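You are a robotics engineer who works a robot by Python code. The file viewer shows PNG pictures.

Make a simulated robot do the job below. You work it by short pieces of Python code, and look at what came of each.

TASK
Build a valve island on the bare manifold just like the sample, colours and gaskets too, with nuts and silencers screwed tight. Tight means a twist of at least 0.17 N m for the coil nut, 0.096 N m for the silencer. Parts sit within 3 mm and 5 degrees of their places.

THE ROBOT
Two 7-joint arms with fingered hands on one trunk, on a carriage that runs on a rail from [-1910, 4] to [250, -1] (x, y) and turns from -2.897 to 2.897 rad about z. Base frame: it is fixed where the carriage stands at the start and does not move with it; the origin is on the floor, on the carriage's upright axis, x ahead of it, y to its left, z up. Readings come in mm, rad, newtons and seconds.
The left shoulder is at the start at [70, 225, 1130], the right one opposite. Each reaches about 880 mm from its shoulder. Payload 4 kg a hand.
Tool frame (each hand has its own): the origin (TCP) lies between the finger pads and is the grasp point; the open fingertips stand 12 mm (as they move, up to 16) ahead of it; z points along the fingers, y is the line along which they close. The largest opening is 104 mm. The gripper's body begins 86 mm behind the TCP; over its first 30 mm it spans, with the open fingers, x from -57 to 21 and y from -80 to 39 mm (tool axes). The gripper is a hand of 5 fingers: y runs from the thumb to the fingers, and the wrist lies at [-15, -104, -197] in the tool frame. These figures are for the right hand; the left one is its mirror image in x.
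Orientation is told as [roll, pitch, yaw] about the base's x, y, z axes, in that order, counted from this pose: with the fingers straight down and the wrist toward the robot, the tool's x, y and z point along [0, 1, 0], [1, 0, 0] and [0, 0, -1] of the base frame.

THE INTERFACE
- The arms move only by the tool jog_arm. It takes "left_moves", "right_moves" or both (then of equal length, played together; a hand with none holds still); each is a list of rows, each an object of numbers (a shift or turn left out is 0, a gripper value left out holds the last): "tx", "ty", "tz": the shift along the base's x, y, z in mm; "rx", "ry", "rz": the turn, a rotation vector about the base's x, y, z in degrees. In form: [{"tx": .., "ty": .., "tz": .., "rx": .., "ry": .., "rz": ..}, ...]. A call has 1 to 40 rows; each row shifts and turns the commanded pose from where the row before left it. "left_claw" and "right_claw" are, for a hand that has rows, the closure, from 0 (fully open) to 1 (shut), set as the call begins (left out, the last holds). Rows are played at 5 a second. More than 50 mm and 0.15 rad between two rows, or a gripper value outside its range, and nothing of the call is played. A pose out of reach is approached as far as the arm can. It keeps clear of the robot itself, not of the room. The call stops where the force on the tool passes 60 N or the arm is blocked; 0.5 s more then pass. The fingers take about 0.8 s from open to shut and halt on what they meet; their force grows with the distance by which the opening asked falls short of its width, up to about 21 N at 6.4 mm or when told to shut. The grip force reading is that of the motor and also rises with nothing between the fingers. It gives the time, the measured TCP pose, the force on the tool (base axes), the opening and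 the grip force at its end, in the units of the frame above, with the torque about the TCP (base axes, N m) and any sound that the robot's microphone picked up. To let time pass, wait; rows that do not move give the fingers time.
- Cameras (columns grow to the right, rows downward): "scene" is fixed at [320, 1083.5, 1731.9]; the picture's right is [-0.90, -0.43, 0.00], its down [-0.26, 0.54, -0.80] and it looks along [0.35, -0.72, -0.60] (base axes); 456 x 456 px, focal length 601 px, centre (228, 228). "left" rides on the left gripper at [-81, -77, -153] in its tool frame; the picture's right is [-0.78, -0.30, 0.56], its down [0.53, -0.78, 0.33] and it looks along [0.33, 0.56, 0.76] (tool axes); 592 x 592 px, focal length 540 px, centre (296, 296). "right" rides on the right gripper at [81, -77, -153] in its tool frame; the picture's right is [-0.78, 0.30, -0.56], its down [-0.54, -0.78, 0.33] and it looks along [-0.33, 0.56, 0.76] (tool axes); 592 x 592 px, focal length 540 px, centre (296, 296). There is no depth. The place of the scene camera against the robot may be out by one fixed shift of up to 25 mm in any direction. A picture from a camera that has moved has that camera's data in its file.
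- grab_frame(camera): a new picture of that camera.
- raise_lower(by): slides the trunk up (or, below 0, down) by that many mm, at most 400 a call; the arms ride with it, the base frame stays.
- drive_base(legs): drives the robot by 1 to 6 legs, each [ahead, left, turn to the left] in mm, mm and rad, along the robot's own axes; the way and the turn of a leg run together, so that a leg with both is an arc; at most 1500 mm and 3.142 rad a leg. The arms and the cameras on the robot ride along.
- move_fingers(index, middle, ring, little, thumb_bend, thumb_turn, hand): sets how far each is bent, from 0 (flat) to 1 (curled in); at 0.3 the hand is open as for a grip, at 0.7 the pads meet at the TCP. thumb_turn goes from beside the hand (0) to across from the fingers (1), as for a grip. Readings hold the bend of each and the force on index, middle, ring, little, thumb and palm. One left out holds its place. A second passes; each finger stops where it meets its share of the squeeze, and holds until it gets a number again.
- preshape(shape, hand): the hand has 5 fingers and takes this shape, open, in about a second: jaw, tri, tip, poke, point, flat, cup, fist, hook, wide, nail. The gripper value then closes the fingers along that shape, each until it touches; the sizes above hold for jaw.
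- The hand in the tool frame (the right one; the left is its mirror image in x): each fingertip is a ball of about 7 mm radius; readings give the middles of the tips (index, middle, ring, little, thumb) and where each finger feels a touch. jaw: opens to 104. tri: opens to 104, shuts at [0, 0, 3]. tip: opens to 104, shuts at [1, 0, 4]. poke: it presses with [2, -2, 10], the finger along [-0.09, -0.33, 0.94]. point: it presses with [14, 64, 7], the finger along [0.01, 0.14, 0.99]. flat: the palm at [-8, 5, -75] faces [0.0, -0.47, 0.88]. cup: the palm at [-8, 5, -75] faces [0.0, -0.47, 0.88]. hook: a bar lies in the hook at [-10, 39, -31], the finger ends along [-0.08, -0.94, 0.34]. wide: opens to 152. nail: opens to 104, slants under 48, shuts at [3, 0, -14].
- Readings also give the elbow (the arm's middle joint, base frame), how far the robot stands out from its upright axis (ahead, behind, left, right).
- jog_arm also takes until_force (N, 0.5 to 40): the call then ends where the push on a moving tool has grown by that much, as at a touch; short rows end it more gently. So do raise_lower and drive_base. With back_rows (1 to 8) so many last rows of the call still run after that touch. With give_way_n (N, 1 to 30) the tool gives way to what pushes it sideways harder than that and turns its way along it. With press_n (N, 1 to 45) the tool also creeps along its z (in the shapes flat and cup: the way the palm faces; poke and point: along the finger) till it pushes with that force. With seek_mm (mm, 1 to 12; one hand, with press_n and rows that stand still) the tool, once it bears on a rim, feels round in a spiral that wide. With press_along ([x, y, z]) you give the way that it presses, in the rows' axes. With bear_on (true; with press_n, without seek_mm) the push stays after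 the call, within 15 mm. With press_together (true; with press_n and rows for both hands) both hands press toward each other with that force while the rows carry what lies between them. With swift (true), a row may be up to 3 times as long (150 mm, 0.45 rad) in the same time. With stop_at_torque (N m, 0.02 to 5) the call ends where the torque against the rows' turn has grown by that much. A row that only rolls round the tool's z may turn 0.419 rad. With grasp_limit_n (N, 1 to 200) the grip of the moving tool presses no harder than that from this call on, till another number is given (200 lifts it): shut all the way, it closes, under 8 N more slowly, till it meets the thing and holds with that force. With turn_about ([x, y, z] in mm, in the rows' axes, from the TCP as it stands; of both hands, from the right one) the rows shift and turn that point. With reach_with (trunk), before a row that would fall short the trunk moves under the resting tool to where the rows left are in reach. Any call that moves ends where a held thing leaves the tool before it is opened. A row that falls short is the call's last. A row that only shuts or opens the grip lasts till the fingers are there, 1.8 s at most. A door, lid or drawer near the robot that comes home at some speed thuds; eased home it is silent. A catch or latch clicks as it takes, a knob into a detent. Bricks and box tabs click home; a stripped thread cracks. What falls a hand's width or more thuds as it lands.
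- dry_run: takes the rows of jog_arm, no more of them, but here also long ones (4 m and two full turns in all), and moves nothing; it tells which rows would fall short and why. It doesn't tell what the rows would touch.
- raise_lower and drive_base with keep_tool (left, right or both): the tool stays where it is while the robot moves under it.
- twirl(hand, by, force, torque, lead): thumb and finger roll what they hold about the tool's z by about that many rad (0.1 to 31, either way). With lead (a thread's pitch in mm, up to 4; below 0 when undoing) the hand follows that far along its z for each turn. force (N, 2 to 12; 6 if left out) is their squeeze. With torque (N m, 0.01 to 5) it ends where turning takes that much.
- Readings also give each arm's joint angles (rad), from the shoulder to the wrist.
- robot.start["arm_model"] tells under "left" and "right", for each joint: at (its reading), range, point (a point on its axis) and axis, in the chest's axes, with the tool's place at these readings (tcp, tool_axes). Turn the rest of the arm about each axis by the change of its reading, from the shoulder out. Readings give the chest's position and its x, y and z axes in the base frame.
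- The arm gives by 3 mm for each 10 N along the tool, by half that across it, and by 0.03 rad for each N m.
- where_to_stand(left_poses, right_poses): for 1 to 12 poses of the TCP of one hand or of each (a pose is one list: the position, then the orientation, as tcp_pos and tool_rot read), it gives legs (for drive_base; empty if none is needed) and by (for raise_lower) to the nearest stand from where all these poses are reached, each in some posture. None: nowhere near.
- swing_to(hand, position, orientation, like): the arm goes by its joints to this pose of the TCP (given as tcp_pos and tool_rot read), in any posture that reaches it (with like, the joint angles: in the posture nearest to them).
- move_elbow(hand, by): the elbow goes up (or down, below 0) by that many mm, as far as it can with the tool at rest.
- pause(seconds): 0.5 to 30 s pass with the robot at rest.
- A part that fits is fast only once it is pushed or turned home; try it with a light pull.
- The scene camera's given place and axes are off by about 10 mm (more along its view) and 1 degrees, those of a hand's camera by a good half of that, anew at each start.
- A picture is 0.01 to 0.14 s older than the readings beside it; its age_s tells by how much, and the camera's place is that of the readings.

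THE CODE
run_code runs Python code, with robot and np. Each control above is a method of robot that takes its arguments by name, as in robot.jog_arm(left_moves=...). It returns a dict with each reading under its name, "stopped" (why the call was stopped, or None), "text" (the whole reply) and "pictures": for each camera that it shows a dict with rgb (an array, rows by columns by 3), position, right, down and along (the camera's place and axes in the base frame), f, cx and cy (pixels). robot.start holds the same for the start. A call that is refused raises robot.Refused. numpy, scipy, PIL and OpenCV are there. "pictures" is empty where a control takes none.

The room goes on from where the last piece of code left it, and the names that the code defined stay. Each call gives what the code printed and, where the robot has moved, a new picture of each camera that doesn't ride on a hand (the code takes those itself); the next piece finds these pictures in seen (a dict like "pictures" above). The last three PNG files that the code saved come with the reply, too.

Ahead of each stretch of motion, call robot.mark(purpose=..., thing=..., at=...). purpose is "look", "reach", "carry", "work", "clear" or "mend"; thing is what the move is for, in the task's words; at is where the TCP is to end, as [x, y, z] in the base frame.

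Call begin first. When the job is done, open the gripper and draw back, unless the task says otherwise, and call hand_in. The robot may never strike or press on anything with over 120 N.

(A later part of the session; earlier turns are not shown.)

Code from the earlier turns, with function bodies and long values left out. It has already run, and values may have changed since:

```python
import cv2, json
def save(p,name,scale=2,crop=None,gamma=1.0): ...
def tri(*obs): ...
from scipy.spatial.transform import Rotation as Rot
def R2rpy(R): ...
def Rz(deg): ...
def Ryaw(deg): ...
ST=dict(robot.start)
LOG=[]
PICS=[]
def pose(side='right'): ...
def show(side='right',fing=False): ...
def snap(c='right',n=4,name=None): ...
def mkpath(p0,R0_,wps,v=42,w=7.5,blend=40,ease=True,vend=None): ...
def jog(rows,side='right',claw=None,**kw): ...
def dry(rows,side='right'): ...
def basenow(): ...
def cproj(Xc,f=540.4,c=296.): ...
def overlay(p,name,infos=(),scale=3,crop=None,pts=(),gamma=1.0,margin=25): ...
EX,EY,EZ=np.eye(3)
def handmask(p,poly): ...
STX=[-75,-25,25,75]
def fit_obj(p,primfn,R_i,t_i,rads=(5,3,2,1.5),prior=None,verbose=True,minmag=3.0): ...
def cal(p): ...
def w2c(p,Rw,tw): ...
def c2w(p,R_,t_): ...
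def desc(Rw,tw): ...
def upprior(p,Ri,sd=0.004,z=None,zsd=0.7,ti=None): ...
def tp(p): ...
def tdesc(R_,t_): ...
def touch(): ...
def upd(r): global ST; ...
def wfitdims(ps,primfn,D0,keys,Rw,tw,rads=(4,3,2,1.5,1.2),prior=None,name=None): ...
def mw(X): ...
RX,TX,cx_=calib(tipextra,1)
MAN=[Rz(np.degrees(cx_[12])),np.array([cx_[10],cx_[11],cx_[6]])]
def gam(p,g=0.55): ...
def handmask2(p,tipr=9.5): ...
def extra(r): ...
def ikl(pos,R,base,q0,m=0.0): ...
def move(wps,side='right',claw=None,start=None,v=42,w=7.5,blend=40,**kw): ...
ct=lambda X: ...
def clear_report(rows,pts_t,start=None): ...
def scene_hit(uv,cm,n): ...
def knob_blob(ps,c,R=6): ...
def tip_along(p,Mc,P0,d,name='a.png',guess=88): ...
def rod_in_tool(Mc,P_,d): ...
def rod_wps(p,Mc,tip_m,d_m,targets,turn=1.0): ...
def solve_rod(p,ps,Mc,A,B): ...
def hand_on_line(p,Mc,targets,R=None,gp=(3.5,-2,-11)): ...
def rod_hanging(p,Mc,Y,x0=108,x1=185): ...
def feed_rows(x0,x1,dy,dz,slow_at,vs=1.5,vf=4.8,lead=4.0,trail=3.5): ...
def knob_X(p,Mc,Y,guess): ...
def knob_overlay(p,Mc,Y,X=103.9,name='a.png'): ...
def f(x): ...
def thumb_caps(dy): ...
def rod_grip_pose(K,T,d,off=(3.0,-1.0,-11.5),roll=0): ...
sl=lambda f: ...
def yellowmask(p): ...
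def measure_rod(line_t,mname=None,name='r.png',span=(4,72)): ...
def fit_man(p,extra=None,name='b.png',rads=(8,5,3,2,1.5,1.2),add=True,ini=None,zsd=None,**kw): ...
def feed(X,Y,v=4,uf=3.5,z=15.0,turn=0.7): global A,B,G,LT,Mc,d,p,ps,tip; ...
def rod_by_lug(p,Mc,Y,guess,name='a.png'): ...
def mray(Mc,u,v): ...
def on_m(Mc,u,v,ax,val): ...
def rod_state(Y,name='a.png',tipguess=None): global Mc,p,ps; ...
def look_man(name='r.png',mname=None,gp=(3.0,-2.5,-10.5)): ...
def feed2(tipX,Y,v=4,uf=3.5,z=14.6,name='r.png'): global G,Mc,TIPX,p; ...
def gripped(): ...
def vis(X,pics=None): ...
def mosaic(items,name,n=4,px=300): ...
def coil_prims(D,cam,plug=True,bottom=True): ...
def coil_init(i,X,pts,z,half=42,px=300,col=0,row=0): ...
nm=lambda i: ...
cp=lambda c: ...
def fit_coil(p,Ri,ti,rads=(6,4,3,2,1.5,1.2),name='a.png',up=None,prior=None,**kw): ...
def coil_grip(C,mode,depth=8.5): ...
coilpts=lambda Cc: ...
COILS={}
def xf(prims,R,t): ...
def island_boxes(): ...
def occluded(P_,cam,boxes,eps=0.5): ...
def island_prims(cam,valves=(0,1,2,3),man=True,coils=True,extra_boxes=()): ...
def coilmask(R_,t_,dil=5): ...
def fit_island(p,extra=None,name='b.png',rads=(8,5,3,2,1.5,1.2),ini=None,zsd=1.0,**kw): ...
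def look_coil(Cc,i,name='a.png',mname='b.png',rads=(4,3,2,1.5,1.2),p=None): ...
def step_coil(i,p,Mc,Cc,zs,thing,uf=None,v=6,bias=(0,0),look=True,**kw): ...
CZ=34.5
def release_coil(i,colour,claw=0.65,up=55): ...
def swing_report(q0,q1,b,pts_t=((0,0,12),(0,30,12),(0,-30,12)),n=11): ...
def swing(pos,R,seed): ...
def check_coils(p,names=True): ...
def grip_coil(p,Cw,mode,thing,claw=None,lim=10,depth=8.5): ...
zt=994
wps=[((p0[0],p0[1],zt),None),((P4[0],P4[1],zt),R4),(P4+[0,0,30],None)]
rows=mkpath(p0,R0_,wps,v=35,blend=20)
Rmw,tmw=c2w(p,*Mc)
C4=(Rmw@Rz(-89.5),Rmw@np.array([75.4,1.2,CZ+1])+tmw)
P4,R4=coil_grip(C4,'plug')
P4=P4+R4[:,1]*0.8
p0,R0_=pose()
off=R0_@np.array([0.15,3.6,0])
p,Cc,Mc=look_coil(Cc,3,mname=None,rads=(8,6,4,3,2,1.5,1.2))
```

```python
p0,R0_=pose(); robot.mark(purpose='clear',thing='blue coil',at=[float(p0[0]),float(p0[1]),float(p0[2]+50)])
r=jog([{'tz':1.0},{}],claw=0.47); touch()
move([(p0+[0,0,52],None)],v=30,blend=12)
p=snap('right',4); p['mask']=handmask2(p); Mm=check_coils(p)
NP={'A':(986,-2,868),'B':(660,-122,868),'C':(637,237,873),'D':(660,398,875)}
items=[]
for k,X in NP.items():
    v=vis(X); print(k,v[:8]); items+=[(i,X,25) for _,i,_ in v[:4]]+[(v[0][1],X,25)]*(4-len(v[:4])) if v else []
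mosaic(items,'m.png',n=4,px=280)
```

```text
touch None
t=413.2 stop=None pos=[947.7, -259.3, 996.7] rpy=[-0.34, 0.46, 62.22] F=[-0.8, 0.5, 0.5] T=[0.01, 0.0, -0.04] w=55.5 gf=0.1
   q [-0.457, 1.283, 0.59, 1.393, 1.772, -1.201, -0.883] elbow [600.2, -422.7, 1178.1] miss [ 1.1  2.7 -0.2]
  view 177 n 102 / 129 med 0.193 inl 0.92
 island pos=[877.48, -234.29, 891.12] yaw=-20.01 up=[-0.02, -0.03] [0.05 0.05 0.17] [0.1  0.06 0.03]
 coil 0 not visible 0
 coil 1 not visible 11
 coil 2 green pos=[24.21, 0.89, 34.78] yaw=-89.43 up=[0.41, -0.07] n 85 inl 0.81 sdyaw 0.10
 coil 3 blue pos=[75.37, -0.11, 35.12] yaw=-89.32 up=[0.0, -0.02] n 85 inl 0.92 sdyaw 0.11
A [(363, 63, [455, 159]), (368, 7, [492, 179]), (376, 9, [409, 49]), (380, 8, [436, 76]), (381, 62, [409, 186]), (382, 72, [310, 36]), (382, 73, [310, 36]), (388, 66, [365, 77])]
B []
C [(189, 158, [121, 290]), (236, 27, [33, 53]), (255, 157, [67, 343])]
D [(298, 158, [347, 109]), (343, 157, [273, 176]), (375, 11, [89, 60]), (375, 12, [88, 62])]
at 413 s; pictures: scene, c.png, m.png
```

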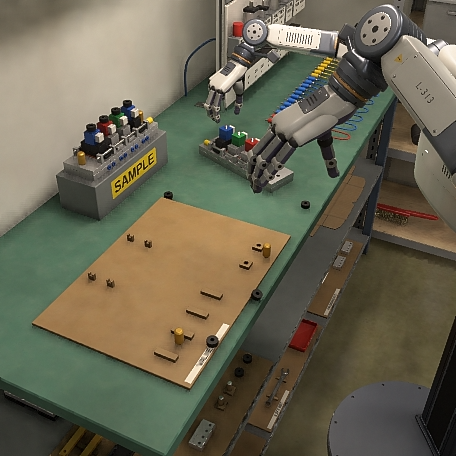

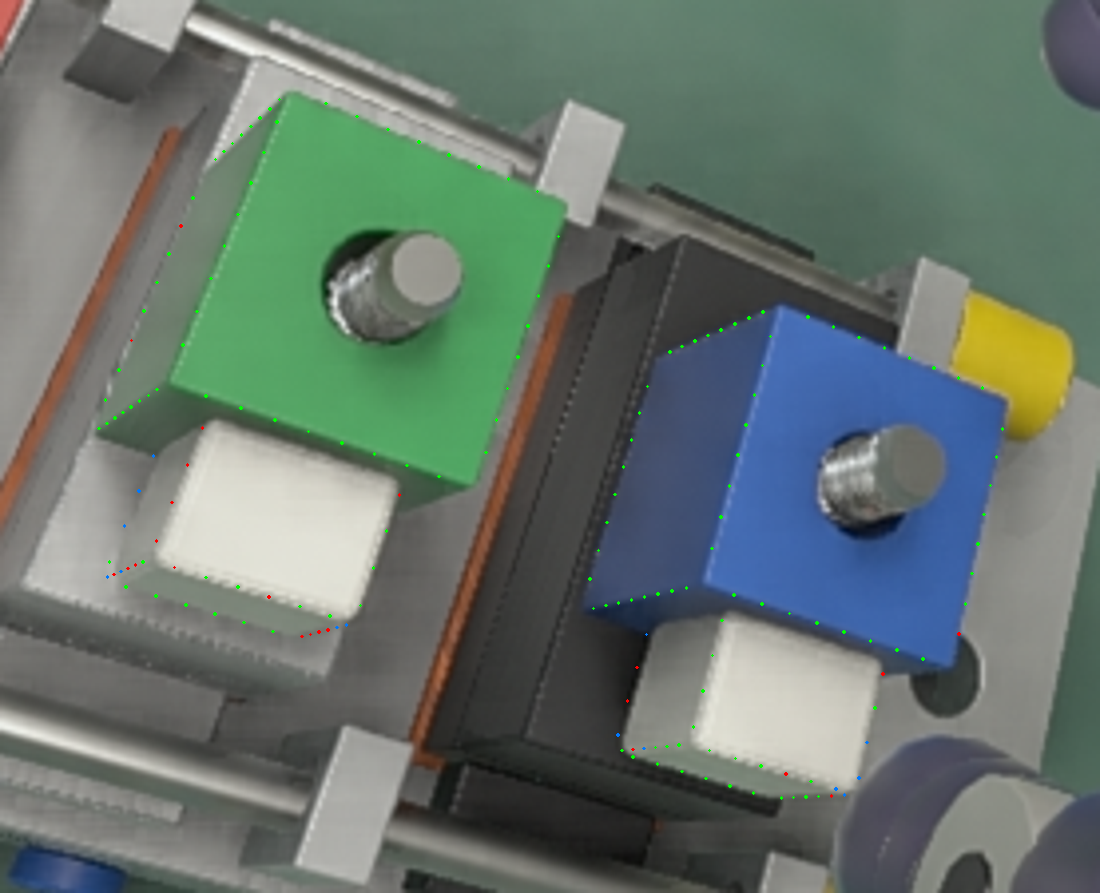

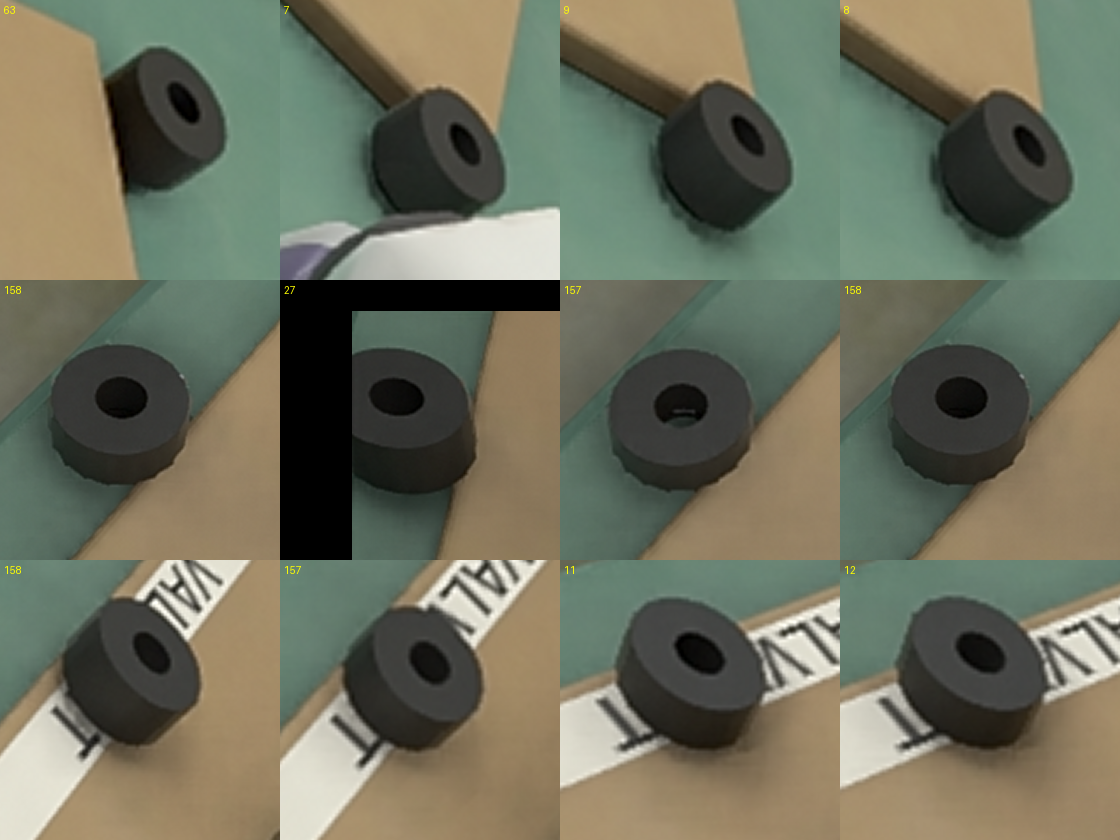

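```python
def nut_prims(D,cam,bottom=True,bore=True):
    r,h=D['r'],D['h']; a=np.degrees(np.arctan2(cam[1],cam[0]))
    pr=[('C',(0,0,h),EX,EY,r,36),('Y',(0,0,0.5),(0,0,h-0.5),r,5)]
    if bore: pr.append(('C',(0,0,h),EX,EY,D['rb'],18))
    if bottom: pr.append(('C',(0,0,0),EX,EY,r,16,a-80,a+80))
    return pr
ND={'r':11.5,'h':13.,'rb':4.4}
G=lambda i:gam(nm(i),0.55)
spin=lambda R,t:np.r_[(R[1,0])/0.01]
I3=np.eye(3)
def init_nut(obs,h=13):
    X,res=tri(*[(cal(PICS[i]),u,v) for i,u,v in obs]); print('top centre',X.round(1),res); return X
XD=init_nut([(158,351.5,92.5),(157,275.5,165)])
XC=init_nut([(158,110.5,278),(157,59.5,337)])
XA=init_nut([(174,310.5,104.5),(147,197,22.5)])
print(PICS[147]['tcp'],PICS[174]['tcp'])
```

```text
top centre [655.7 396.6 884.4] [0.5, 0.5]
top centre [632.6 234.5 880.2] [0.5, 0.5]
top centre [ 839.4 -362.7 1157.2] [10.5, 10.5]
[1002.6 -239.2  892.8] [ 947.3 -266.2  976.8]
at 413 s; pictures: none, as the robot has not moved
```

```python
XA=init_nut([(174,310.5,104.5),(148,197,22.5)])
flatn=lambda z:(lambda R,t:np.r_[R[:2,2]/.003,(t[2]-z)/.5,R[1,0]/.01])
D_,dd=wfitdims([G(158),G(157),G(11)],nut_prims,dict(r=12,h=14.5,rb=4.4),['r','h','rb'],I3,np.r_[XD[:2],869.3],rads=(5,4,3,2,1.5,1.2),prior=flatn(869.3),name='d')
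A_,da=wfitdims([G(174),G(9),G(8),G(63)],nut_prims,dict(r=12,h=14.5,rb=4.4),['r','h','rb'],I3,np.r_[XA[:2],862.5],rads=(5,4,3,2,1.5,1.2),prior=flatn(862.5))
```

```text
top centre [988.8  -9.7 879.6] [0.6, 0.6]
  view 158 n 77 / 80 med 0.28 inl 0.86
  view 157 n 74 / 80 med 0.182 inl 0.86
  view 11 n 76 / 80 med 0.218 inl 0.78
pos=[656.36, 396.64, 868.86] yaw=-0.00 up=[0.07, 0.35] {'r': 11.37, 'h': 15.54, 'rb': 4.07} [0.04 0.1  0.03]
  view 174 n 75 / 80 med 0.163 inl 0.89
  view 9 n 79 / 80 med 0.18 inl 0.82
  view 8 n 80 / 80 med 0.128 inl 0.81
  view 63 n 29 / 80 med 0.359 inl 0.62
pos=[989.05, -8.67, 863.46] yaw=-0.00 up=[0.04, 0.15] {'r': 11.26, 'h': 13.33, 'rb': 3.95} [0.04 0.07 0.04]
at 413 s; pictures: d0.png, d1.png, d2.png
```

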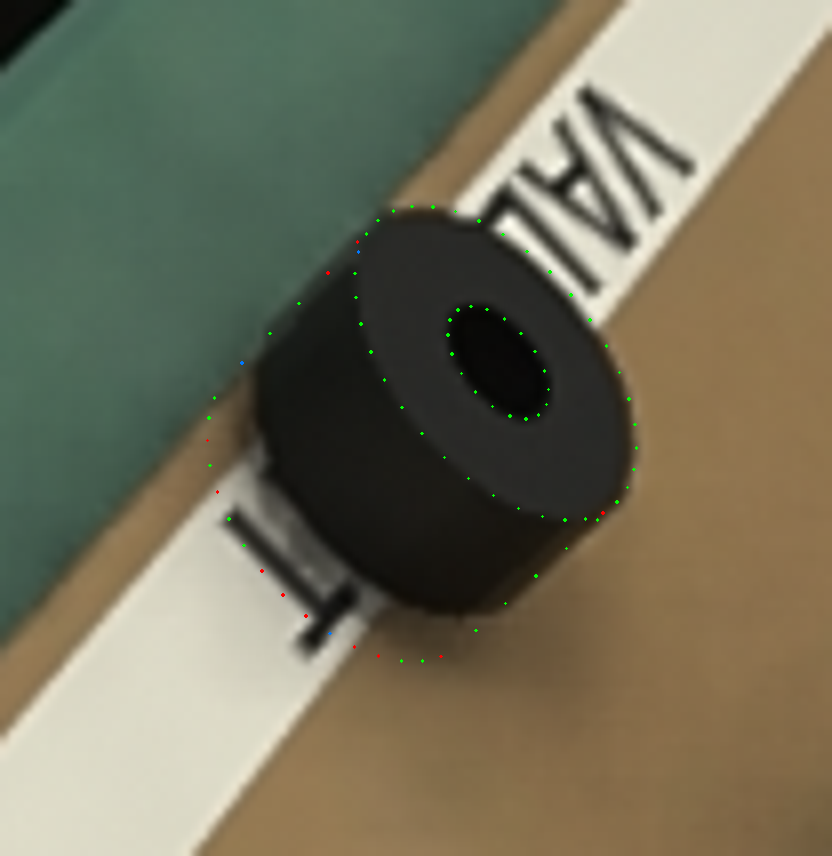

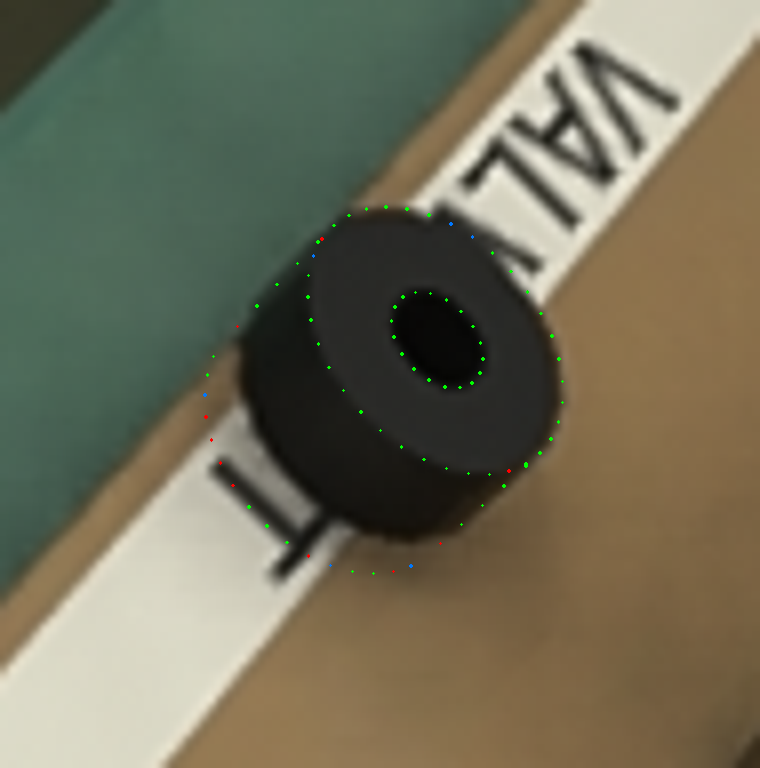

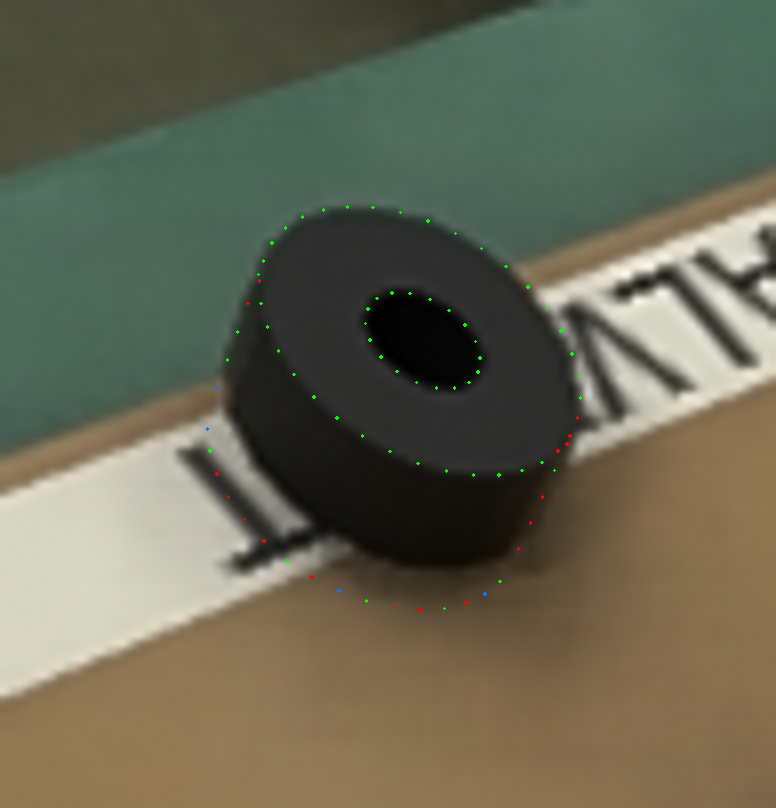

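```python
upn=lambda R,t:np.r_[R[:2,2]/.003,R[1,0]/.01]
D_,dd=wfitdims([G(158),G(157),G(11),G(12)],nut_prims,dict(r=11.3,h=12,rb=4.1),['r','h','rb'],I3,np.r_[656.3,396.6,872.4],rads=(3,2,1.5,1.2),prior=upn)
A_,da=wfitdims([G(174),G(9),G(8),G(7)],nut_prims,dict(r=11.3,h=12,rb=4.1),['r','h','rb'],I3,np.r_[989,-8.7,865],rads=(3,2,1.5,1.2),prior=upn)
tl=Rot.from_euler('y',-20,degrees=True).as_matrix()
C_,dc=wfitdims([G(158),G(157),G(27)],nut_prims,dict(r=11.3,h=12,rb=4.1),['r','h','rb'],tl,XC-tl@[0,0,12],rads=(8,5,3,2,1.5,1.2),prior=lambda R,t:np.r_[R[1,0]/.01],name='d')
mosaic([(149,XA-[0,0,8],20),(170,XA-[0,0,8],20),(174,XA-[0,0,8],20),(148,XA-[0,0,8],20),(158,XD-[0,0,8],20),(158,XC-[0,0,8],20),(157,XC-[0,0,8],20),(150,XA-[0,0,8],20)],'m.png',n=4,px=290)
```

```text
view 158 n 79 / 80 med 0.216 inl 0.95
  view 157 n 78 / 80 med 0.169 inl 0.97
  view 11 n 80 / 80 med 0.156 inl 0.89
  view 12 n 80 / 80 med 0.152 inl 0.89
pos=[656.19, 398.97, 871.67] yaw=0.00 up=[-0.04, 0.34] {'r': 11.5, 'h': 10.56, 'rb': 4.11} [0.05 0.07 0.03]
  view 174 n 80 / 80 med 0.153 inl 0.97
  view 9 n 80 / 80 med 0.15 inl 0.86
  view 8 n 80 / 80 med 0.127 inl 0.85
  view 7 n 78 / 80 med 0.156 inl 0.85
pos=[991.53, -4.1, 863.22] yaw=-0.00 up=[-0.02, 0.19] {'r': 11.44, 'h': 10.84, 'rb': 4.01} [0.07 0.08 0.04]
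  view 158 n 77 / 80 med 0.1 inl 0.9
  view 157 n 77 / 80 med 0.144 inl 0.87
  view 27 n 59 / 80 med 0.115 inl 0.97
pos=[635.96, 235.8, 866.65] yaw=-0.00 up=[-17.35, 0.1] {'r': 11.35, 'h': 10.89, 'rb': 4.25} [0.09 0.11 0.04]
at 413 s; pictures: d1.png, d2.png, m.png
```

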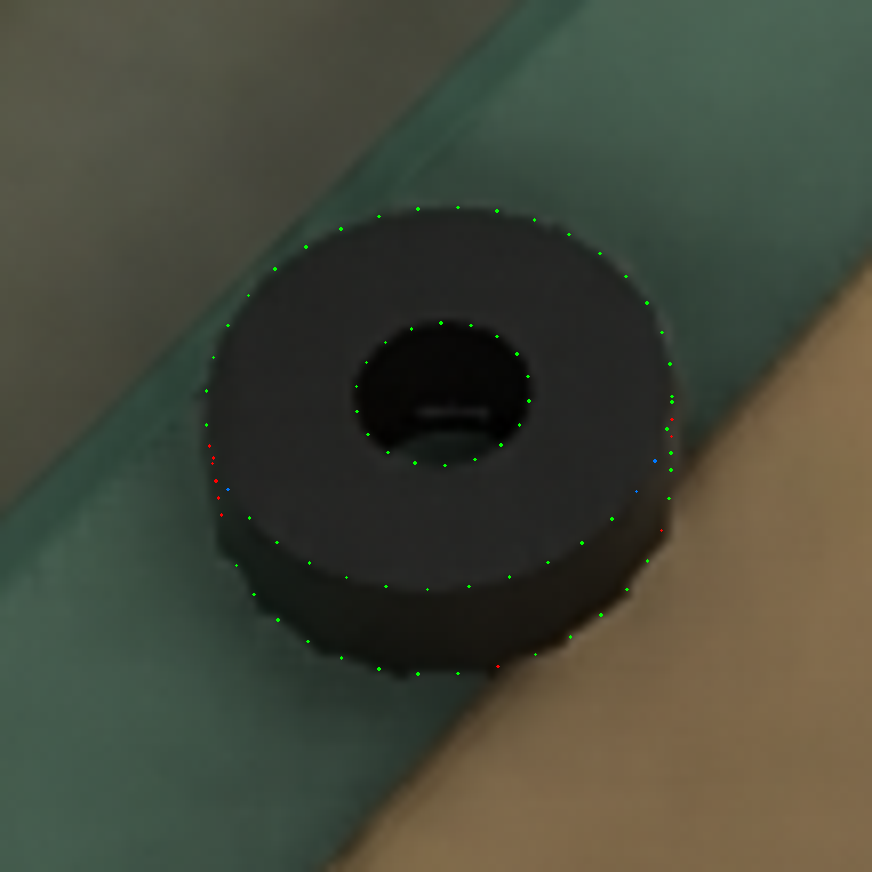

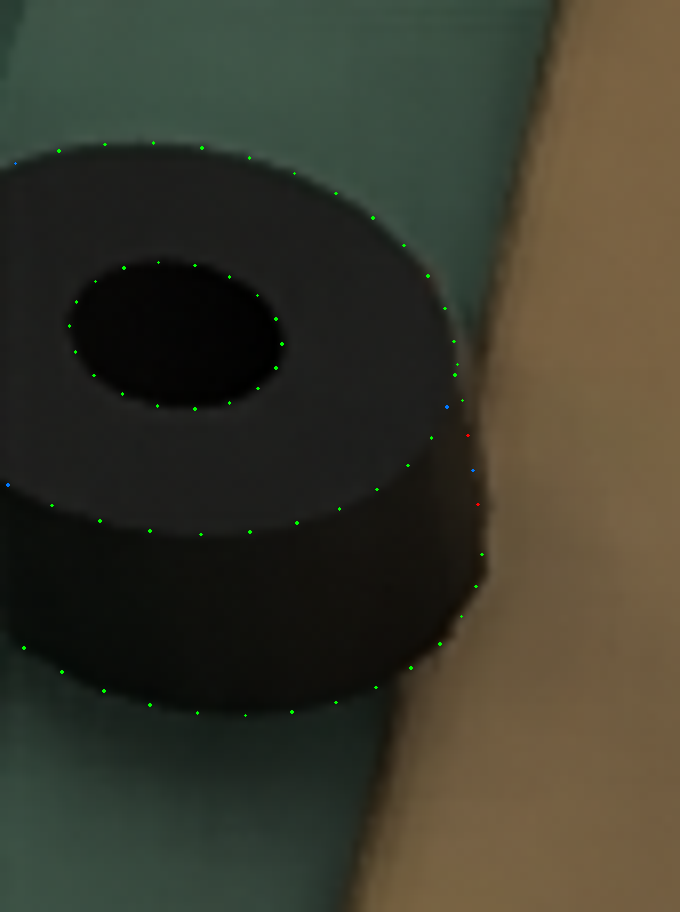

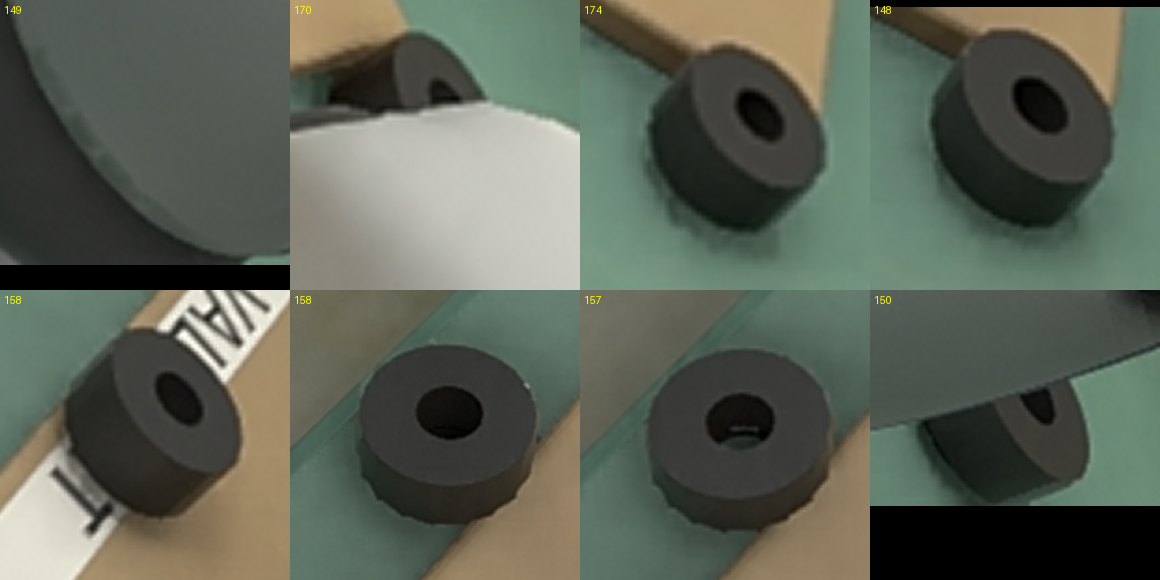

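```python
ND={'r':11.4,'h':10.9,'rb':4.15}
NUT={'A':(I3,np.array([991.5,-4.1,863.4])),'C':C_,'D':(I3,np.array([656.2,400.5,870.2])),'B':(I3,np.array([660,-122,863.4]))}
from scipy.ndimage import map_coordinates
for idx,i in [(155,3),(161,2),(173,0),(175,3),(176,3)]:
    q=PICS[idx]; Mq=fit_island(dict(q,mask=handmask2(q)),None,name=None,valves=(),coils=False,zsd=0.7); cam=-Mq[0].T@Mq[1]
    a0=np.arctan2(cam[1],cam[0]-STX[i]); zz=np.arange(64.5,71.5,0.05); Pw=0
    fr=np.linspace(0.45,2,300)
    for da in np.radians(np.arange(-50,51,5)):
        X=np.stack([STX[i]+3.9*np.cos(a0+da)+0*zz,3.9*np.sin(a0+da)+0*zz,zz],1); uv=cproj(X@Mq[0].T+Mq[1])
        s=map_coordinates(q['rgb'].mean(2),[uv[:,1]-.5,uv[:,0]-.5],order=3); s=(s-np.polyval(np.polyfit(zz,s,3),zz))*np.hanning(len(zz))
        Pw=Pw+np.abs(np.exp(-2j*np.pi*fr[:,None]*zz)@s)**2
    print(idx,'pitch',1/fr[np.argmax(Pw)], 'px/mm',np.linalg.norm(uv[-1]-uv[0])/7)
b=basenow(); PA=NUT['A'][1]+[0,0,12]
for y in (-5,5):
    qb,e,el=ikl(PA+[0,0,70],Ryaw(y),b,np.array([0.3,0.6,0.3,1.6,0.5,-1.4,0.1])); print(y,qb.round(2),e,el.round())
swing_report(np.array(ST['right_joint angles']),qb,b,((0,0,12),(0,20,12),(0,-20,12),(0,62,-40)))
```

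```text
view 155 n 92 / 110 med 0.156 inl 0.97
 island pos=[878.14, -234.33, 891.18] yaw=-19.96 up=[0.14, -0.06] [0.08 0.07 0.28] [0.11 0.08 0.03]
155 pitch 1.2963364404942552 px/mm 1.9807791075986192
  view 161 n 115 / 132 med 0.122 inl 0.94
 island pos=[877.94, -233.63, 891.58] yaw=-19.95 up=[0.11, -0.19] [0.06 0.05 0.17] [0.09 0.05 0.02]
161 pitch 1.2147064797887466 px/mm 1.9050594652892243
  view 173 n 108 / 159 med 0.143 inl 0.82
 island pos=[877.84, -234.78, 890.59] yaw=-20.11 up=[0.15, 0.15] [0.03 0.08 0.21] [0.1  0.1  0.04]
173 pitch 1.2876830318690782 px/mm 2.0002366385896004
  view 175 n 98 / 146 med 0.213 inl 0.91
 island pos=[877.39, -234.42, 890.44] yaw=-20.01 up=[-0.07, -0.01] [0.03 0.04 0.1 ] [0.09 0.04 0.03]
175 pitch 1.2624023643656321 px/mm 1.9715679003351496
  view 176 n 74 / 113 med 0.302 inl 0.86
 island pos=[877.42, -234.33, 890.92] yaw=-20.02 up=[0.08, 0.08] [0.05 0.05 0.15] [0.1  0.06 0.04]
176 pitch 1.2460929360283393 px/mm 1.9867253515399048
-5 [ 0.49  0.39  0.06  1.59 -0.01 -1.56  0.54] 0.0 [ 641. -155.  996.]
5 [ 0.47  0.43  0.08  1.6   0.13 -1.51  0.4 ] 0.0 [ 641. -171.  997.]
[ 949. -259.  997.] [-0.  0. 62.] [ 601. -426. 1179.] held: sample 112 man 16 zmin 985 | hand: sample 102 man 102 | arm: man 238
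[ 942. -265.  968.] [ 1.  4. 56.] [ 595. -420. 1151.] held: sample 115 man 0 zmin 955 | hand: sample 113 man 73 | arm: man 214
[ 937. -261.  941.] [ 2.  7. 51.] [ 591. -409. 1122.] held: sample 113 man 0 zmin 926 | hand: sample 116 man 52 | arm: man 189
[ 935. -250.  917.] [ 3.  9. 45.] [ 591. -393. 1095.] held: sample 106 man 0 zmin 902 | hand: sample 112 man 41 | arm: man 163
[ 936. -230.  897.] [ 2. 11. 39.] [ 593. -371. 1069.] held: sample 96 man 0 zmin 882 | hand: sample 101 man 20 | arm: man 141
[ 941. -204.  884.] [ 2. 12. 34.] [ 597. -346. 1046.] held: sample 85 man 0 zmin 868 | hand: sample 84 man 18 | arm: man 120
[ 948. -171.  878.] [ 1. 12. 28.] [ 604. -316. 1027.] held: sample 74 man 22 zmin 862 | hand: sample 66 man 22 | arm: man 100
[ 958. -133.  880.] [-0. 11. 22.] [ 612. -284. 1012.] held: sample 62 man 62 zmin 865 | hand: sample 53 man 36 | arm: man 89
[969. -92. 892.] [-1.  8. 17.] [ 622. -248. 1002.] held: sample 50 man 107 zmin 877 | hand: sample 47 man 76 | arm: man 91
[981. -49. 913.] [-1.  5. 11.] [ 632. -210.  997.] held: sample 38 man 154 zmin 900 | hand: sample 43 man 123 | arm: man 103
[992.  -4. 945.] [0. 0. 5.] [ 641. -171.  997.] held: sample 30 man 202 zmin 933 | hand: sample 42 man 174 | arm: man 120
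at 413 s; pictures: none, as the robot has not moved
```

```python
p0,R0_=pose(); RA=Ryaw(0)
wps=[((965,-150,1000),Ryaw(35)),(PA+[0,0,65],RA)]
rows=mkpath(p0,R0_,wps); print(dry(rows)['text'][:200]); clear_report(rows,((0,0,12),(0,20,12),(0,-20,12),(0,62,-40)))
print([ (l['t'],l.get('right_joint angles')) for l in LOG[-12:]])
```

```text
every row is in reach
right fingertips at the last pose, as now bent (base frame): [[1026.0, 4.0, 937.0], [1026.0, -14.0, 937.0], [984.0, -30.0, 996.0], [983.0, -41.0, 1003.0], [956.0, -5.0, 937.0]]
[ 949. -250.  997.] [-0.47  1.28  0.59  1.43  1.74 -1.17 -0.81] 0.0 [ 600. -427. 1178.] held: sample 108 man 19 zmin 985 | hand: sample 97 man 113 | arm: man 246
[ 954. -222.  998.] [-0.48  1.3   0.55  1.52  1.66 -1.06 -0.58] 0.0 [ 603. -427. 1184.] held: sample 92 man 24 zmin 986 | hand: sample 79 man 121 | arm: man 237
[ 958. -193.  999.] [-0.48  1.35  0.49  1.6   1.56 -0.96 -0.32] 0.0 [ 612. -425. 1198.] held: sample 82 man 48 zmin 987 | hand: sample 64 man 132 | arm: man 232
[ 963. -164. 1000.] [-0.49  1.46  0.39  1.66  1.47 -0.84 -0.01] 0.0 [ 627. -420. 1227.] held: sample 72 man 71 zmin 988 | hand: sample 53 man 134 | arm: man 231
[ 968. -134.  993.] [-0.62  1.64  0.35  1.71  1.37 -0.67  0.37] 0.0 [ 653. -402. 1278.] held: sample 62 man 86 zmin 981 | hand: sample 48 man 129 | arm: man 226
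[ 974. -103.  981.] [-0.81  1.81  0.41  1.72  1.19 -0.6   0.79] 0.0 [ 682. -370. 1310.] held: sample 53 man 106 zmin 969 | hand: sample 46 man 128 | arm: man 222
[979. -73. 968.] [-0.97  1.93  0.49  1.71  1.04 -0.63  1.15] 0.0 [ 707. -334. 1323.] held: sample 45 man 133 zmin 956 | hand: sample 45 man 136 | arm: man 226
[984. -43. 956.] [-1.09  2.06  0.56  1.68  0.97 -0.7   1.42] 0.0 [ 729. -296. 1327.] held: sample 37 man 162 zmin 944 | hand: sample 45 man 153 | arm: man 238
[990. -13. 944.] [-1.15  2.21  0.55  1.62  0.98 -0.75  1.64] 0.0 [ 748. -248. 1334.] held: sample 31 man 193 zmin 932 | hand: sample 46 man 169 | arm: man 253
[992.  -4. 940.] [-1.15  2.27  0.51  1.6   1.   -0.74  1.72] 0.0 [ 752. -228. 1340.] held: sample 29 man 203 zmin 928 | hand: sample 46 man 175 | arm: man 260
[(397.2, [-0.424, 0.846, 0.136, 2.234, 0.606, -1.082, 0.368]), (399.2, [-0.424, 0.846, 0.136, 2.234, 0.606, -1.082, 0.37]), (401.3, [-0.663, 0.911, 0.941, 1.974, 1.6, -1.398, -0.735]), (402.2, [-0.661, 0.908, 0.915, 1.948, 1.595, -1.389, -0.744]), (404.5, [-0.648, 0.86, 0.815, 1.904, 1.553, -1.316, -0.836]), (405.4, [-0.649, 0.86, 0.817, 1.902, 1.553, -1.318, -0.84]), (407.4, [-0.248, 1.312, 0.34, 1.232, 1.906, -1.307, -1.213]), (408.4, [-0.295, 1.271, 0.335, 1.267, 1.859, -1.194, -1.136]), (410.2, [-0.293, 1.272, 0.333, 1.265, 1.859, -1.194, -1.138]), (411.2, [-0.401, 1.241, 0.449, 1.347, 1.775, -1.117, -0.958]), (412.1, [-0.401, 1.239, 0.45, 1.344, 1.777, -1.119, -0.962]), (413.2, [-0.457, 1.283, 0.59, 1.393, 1.772, -1.201, -0.883])]
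at 413 s; pictures: scene
```

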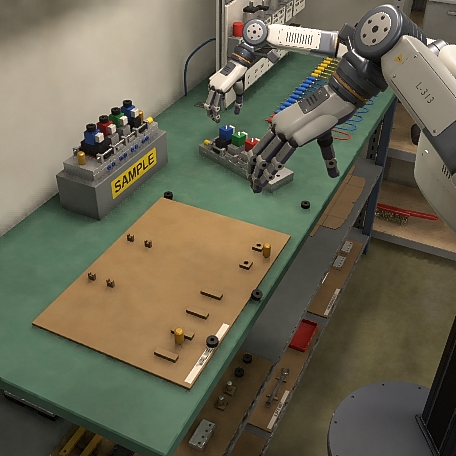

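```python
robot.mark(purpose='reach',thing='coil nut',at=[float(v) for v in PA])
r=upd(robot.move_elbow(hand='right',by=-135)); show(fing=True); extra(r)
p0,R0_=pose()
rows=mkpath(p0,R0_,wps); print(dry(rows)['text'][:100]); clear_report(rows,((0,0,12),(0,20,12),(0,-20,12),(0,62,-40)))
```

```text
t=414.8 stop=None pos=[947.9, -259.1, 996.6] rpy=[-0.34, 0.0, 62.22] F=[0.6, 0.6, -0.3] T=[-0.02, -0.01, -0.01] w=55.5 gf=0.0
  tips=[[8.4, 34.8, 3.4], [-8.6, 34.9, 4.0], [-24.9, -7.5, -55.2], [-35.8, -7.5, -61.6], [0.2, -35.0, 3.6]] ff=[0.0, 0.1, 0.0, 0.0, 0.0, 0.0] bend=[0.48, 0.49, 0.95, 0.96, 0.48, 1.0] q=[0.257, 0.785, 0.74, 1.393, 1.026, -1.817, -0.993] elbow=[635.2, -308.5, 1044.6]
  >> []
every row is in reach
right fingertips at the last pose, as now bent (base frame): [[1026.0, 4.0, 93
[ 949. -250.  997.] [ 0.26  0.76  0.74  1.43  1.   -1.81 -0.94] 0.0 [ 633. -302. 1038.] held: sample 108 man 19 zmin 985 | hand: sample 97 man 113 | arm: man 178
[ 954. -221.  998.] [ 0.27  0.71  0.7   1.53  0.92 -1.76 -0.78] 0.0 [ 631. -285. 1026.] held: sample 92 man 24 zmin 986 | hand: sample 79 man 122 | arm: man 163
[ 958. -193.  999.] [ 0.3   0.65  0.65  1.6   0.82 -1.73 -0.62] 0.0 [ 631. -267. 1016.] held: sample 81 man 48 zmin 987 | hand: sample 64 man 132 | arm: man 149
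[ 963. -164. 1000.] [ 0.33  0.6   0.59  1.67  0.7  -1.7  -0.47] 0.0 [ 631. -248. 1008.] held: sample 72 man 71 zmin 988 | hand: sample 53 man 133 | arm: man 138
[ 968. -134.  993.] [ 0.35  0.53  0.53  1.71  0.57 -1.66 -0.32] 0.0 [ 630. -226.  999.] held: sample 62 man 86 zmin 981 | hand: sample 48 man 129 | arm: man 129
[ 974. -103.  981.] [ 0.38  0.47  0.45  1.72  0.42 -1.62 -0.17] 0.0 [ 627. -202.  991.] held: sample 53 man 106 zmin 969 | hand: sample 46 man 128 | arm: man 126
[979. -73. 968.] [ 0.41  0.4   0.38  1.71  0.26 -1.58 -0.03] 0.0 [ 625. -177.  985.] held: sample 45 man 133 zmin 956 | hand: sample 45 man 136 | arm: man 129
[984. -43. 956.] [ 0.44  0.33  0.31  1.68  0.11 -1.55  0.11] 0.0 [ 624. -151.  982.] held: sample 37 man 162 zmin 944 | hand: sample 45 man 153 | arm: man 141
[990. -13. 944.] [ 0.48  0.26  0.25  1.62 -0.05 -1.53  0.25] 0.0 [ 623. -124.  982.] held: sample 31 man 193 zmin 932 | hand: sample 46 man 169 | arm: man 153
[991.  -4. 940.] [ 0.5   0.24  0.23  1.6  -0.09 -1.52  0.3 ] 0.0 [ 623. -115.  983.] held: sample 30 man 203 zmin 928 | hand: sample 47 man 175 | arm: man 156
at 415 s; pictures: scene
```

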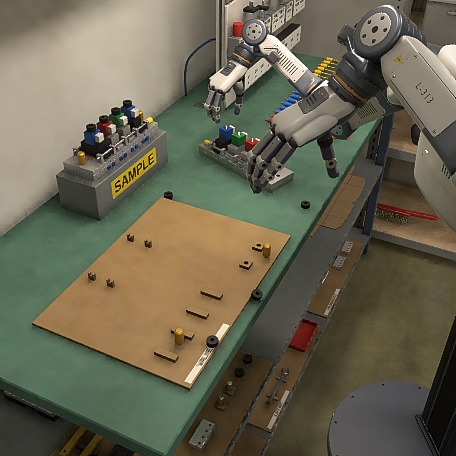

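```python
r=upd(robot.preshape(shape='tip',hand='right')); show(fing=True)
move(wps,claw=0.65); show(fing=True)
p=snap('right',4); p['mask']=handmask2(p); save(p,'r.png',2)
def fit_nut(p,Ri,ti,rads=(6,4,3,2,1.5,1.2),name='a.png',z=None,up=0.004,zsd=0.4,prior=None,**kw):
    pr0=prior if prior is not None else (upprior(p,Ri,up,z=z,zsd=zsd,ti=ti) if up else (lambda x:np.zeros(0)))
    R_,t_,sd,inf=fit_obj(gam(p),lambda c:nut_prims(ND,c,**kw),Ri,ti,rads=rads,prior=lambda x:np.r_[pr0(x),x[5]/0.01],minmag=2.0)
    print(' nut',desc(*c2w(p,R_,t_)),sd[:3],np.degrees(sd[3:5])); print('  ',tdesc(R_,t_))
    if name: overlay(p,name,inf,gamma=0.6)
    return R_,t_
Nc=fit_nut(p,*w2c(p,*NUT['A']),rads=(10,8,6,4,3,2,1.5,1.2))
```

```text
t=415.7 stop=None pos=[947.5, -259.7, 996.6] rpy=[-0.29, 0.23, 62.17] F=[-0.4, -0.6, -0.2] T=[0.02, 0.04, -0.01] w=93.2 gf=0.1
  tips=[[0.7, 57.9, 2.4], [-9.2, -3.0, -44.4], [-24.9, -7.5, -55.2], [-35.8, -7.5, -61.6], [-0.1, -59.2, 2.0]] ff=[0.0, 0.0, 0.1, 0.1, 0.1, 0.1] bend=[0.32, 0.92, 0.95, 0.96, 0.33, 1.0] q=[0.255, 0.787, 0.737, 1.393, 1.026, -1.815, -0.991] elbow=[630.8, -310.0, 1045.5]
t=419.5 stop=None pos=[989.9, -5.1, 942.0] rpy=[0.06, -0.34, 0.23] F=[0.6, -0.6, -0.5] T=[0.03, 0.03, 0.0] w=36.4 gf=0.0
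   q [0.471, 0.328, 0.15, 1.611, -0.012, -1.525, 0.386] elbow [627.3, -143.5, 985.6] miss [-1.6 -1.   1.6]
t=419.5 stop=None pos=[989.9, -5.1, 942.0] rpy=[0.06, -0.34, 0.23] F=[0.6, -0.6, -0.5] T=[0.03, 0.03, 0.0] w=36.4 gf=0.0
  tips=[[0.1, 25.3, 4.3], [-9.6, -2.2, -47.1], [-23.9, -8.2, -55.1], [-36.9, -8.5, -61.9], [0.6, -26.4, 3.0]] ff=[0.1, 0.0, 0.0, 0.1, 0.0, 0.1] bend=[0.56, 0.93, 0.95, 0.96, 0.56, 1.0] q=[0.471, 0.328, 0.15, 1.611, -0.012, -1.525, 0.386] elbow=[627.3, -143.5, 985.6]
  view 178 n 78 / 80 med 0.154 inl 0.85
 nut pos=[990.59, -4.2, 864.43] yaw=-0.00 up=[0.11, 0.08] [0.15 0.17 0.43] [0.2  0.19]
   tool pos=[1.65, 0.3, 78.09] xaxis=[-0.003, 1.0, 0.006] zaxis=[0.004, 0.006, -1.0]
at 419 s; pictures: scene, r.png, a.png
```

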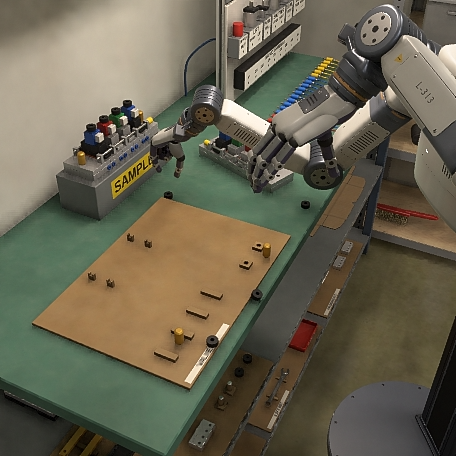

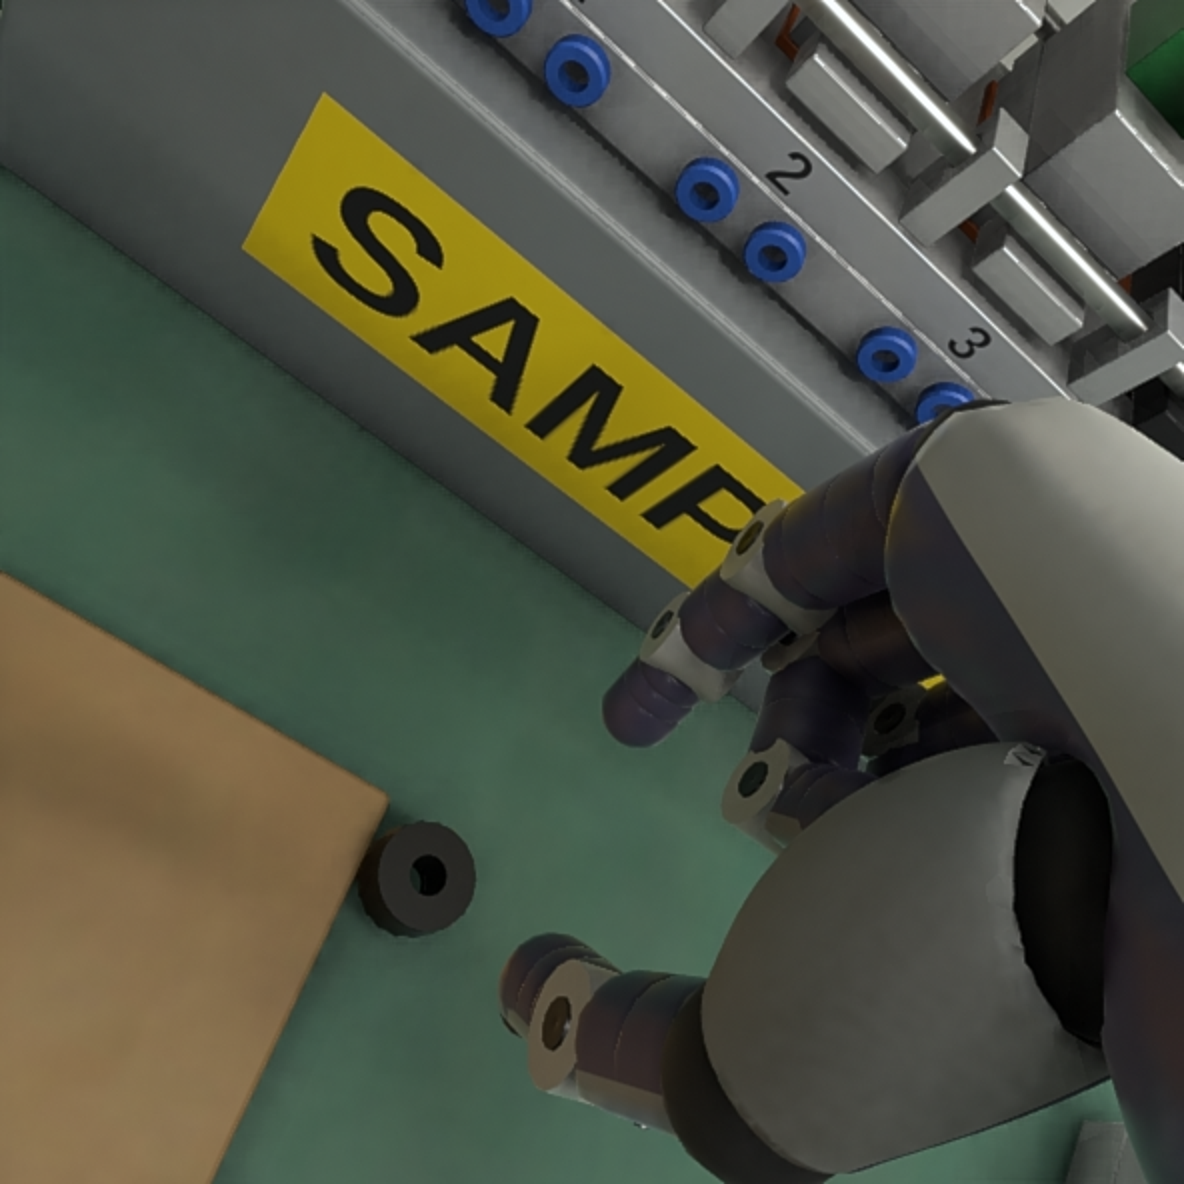

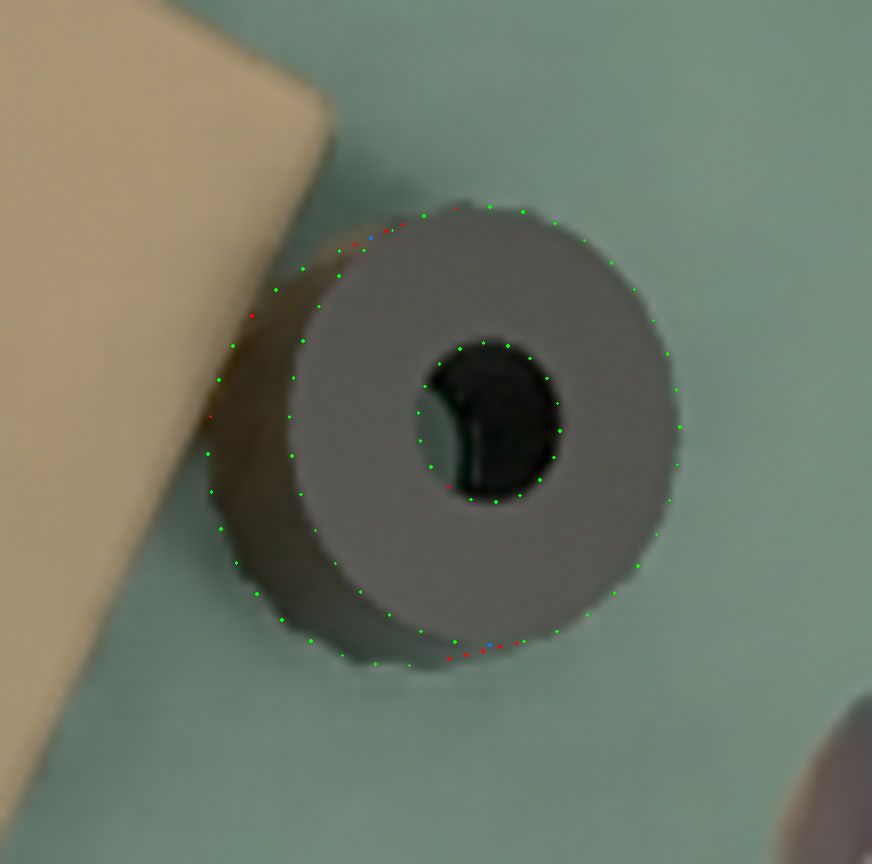

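```python
PIN=np.array([0.2,-1.0,3.7])   # pinch centre in the camera-derived tool frame
def nut_grip(N,Rg,below=3.3):
    c=N[1]+N[0]@[0,0,ND['h']-below]; return c-Rg@PIN
Nc=fit_nut(p,*Nc,rads=(2,1.5,1.2),z=864.0,name=None); Nw=c2w(p,*Nc)
tg=nut_grip(Nw,RA); robot.mark(purpose='reach',thing='coil nut',at=[float(v) for v in tg])
move([(tg+[0,0,18],RA),(tg+[0,0,0.8],None)],start=tp(p),v=18,blend=10); touch()
def look_nut(N_w=None,Nc=None,rads=(8,6,4,3,2,1.5,1.2),**kw):
    p=snap('right',4); p['mask']=tipmask(p); Nc=fit_nut(p,*(w2c(p,*N_w) if N_w is not None else Nc),rads=rads,**kw); return p,Nc
def tipmask(p,tipr=8.6):
    m=handmask(p,[(385,205),(470,195),(535,192),(592,225),(592,592),(320,592),(322,520),(345,505),(355,460),(385,425),(362,400),(365,350),(385,320),(400,300)]).astype(np.uint8)
    a=p['rgb']; pur=(a[...,2]>a[...,1]+6)&(a[...,0]>a[...,1]-2)&(a[...,2]>a[...,0]+1)&(a[...,2]<a[...,0]*1.6+5)
    pur=cv2.morphologyEx(pur.astype(np.uint8),cv2.MORPH_OPEN,np.ones((5,5))); m|=cv2.dilate(pur,np.ones((5,5)))
    tips=np.array(p['tips'])+[0,-1.0,0]; Xc=(tips-TX)@RX; uv=cproj(Xc)
    r=int(tipr*540/Xc[4,2]); a0=tuple(int(v) for v in uv[4]); cv2.circle(m,a0,r,1,-1); cv2.line(m,a0,(300,520),1,2*r); cv2.line(m,(300,520),(360,540),1,2*r+10)
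    return m>0
p,Nc=look_nut(Nw); save(p,'r.png',2)
print('top centre in tool',ct(Nc[0]@[0,0,ND['h']]+Nc[1]))
```

```text
view 178 n 79 / 80 med 0.16 inl 0.84
 nut pos=[990.69, -4.32, 864.14] yaw=-0.00 up=[0.11, 0.12] [0.11 0.12 0.29] [0.2  0.19]
   tool pos=[1.53, 0.39, 78.39] xaxis=[-0.003, 1.0, 0.006] zaxis=[0.004, 0.006, -1.0]
t=420.9 stop=None pos=[991.9, -4.0, 874.0] rpy=[-0.11, 0.11, 0.17] F=[-1.0, 0.9, 0.0] T=[-0.03, -0.03, -0.03] w=36.4 gf=0.1
   q [0.407, 0.302, 0.147, 1.492, -0.031, -1.349, 0.412] elbow [609.7, -147.0, 976.7] miss [ 0.2   0.5  -2.24]
  touch None
  view 179 n 76 / 80 med 0.218 inl 0.84
 nut pos=[990.76, -4.11, 863.5] yaw=-0.00 up=[0.01, 0.02] [0.12 0.15 0.25] [0.18 0.18]
   tool pos=[1.1, -1.94, 10.85] xaxis=[-0.003, 1.0, -0.002] zaxis=[-0.002, -0.002, -1.0]
top centre in tool [ 1.09 -1.96 -0.05]
at 421 s; pictures: scene, a.png, r.png
```

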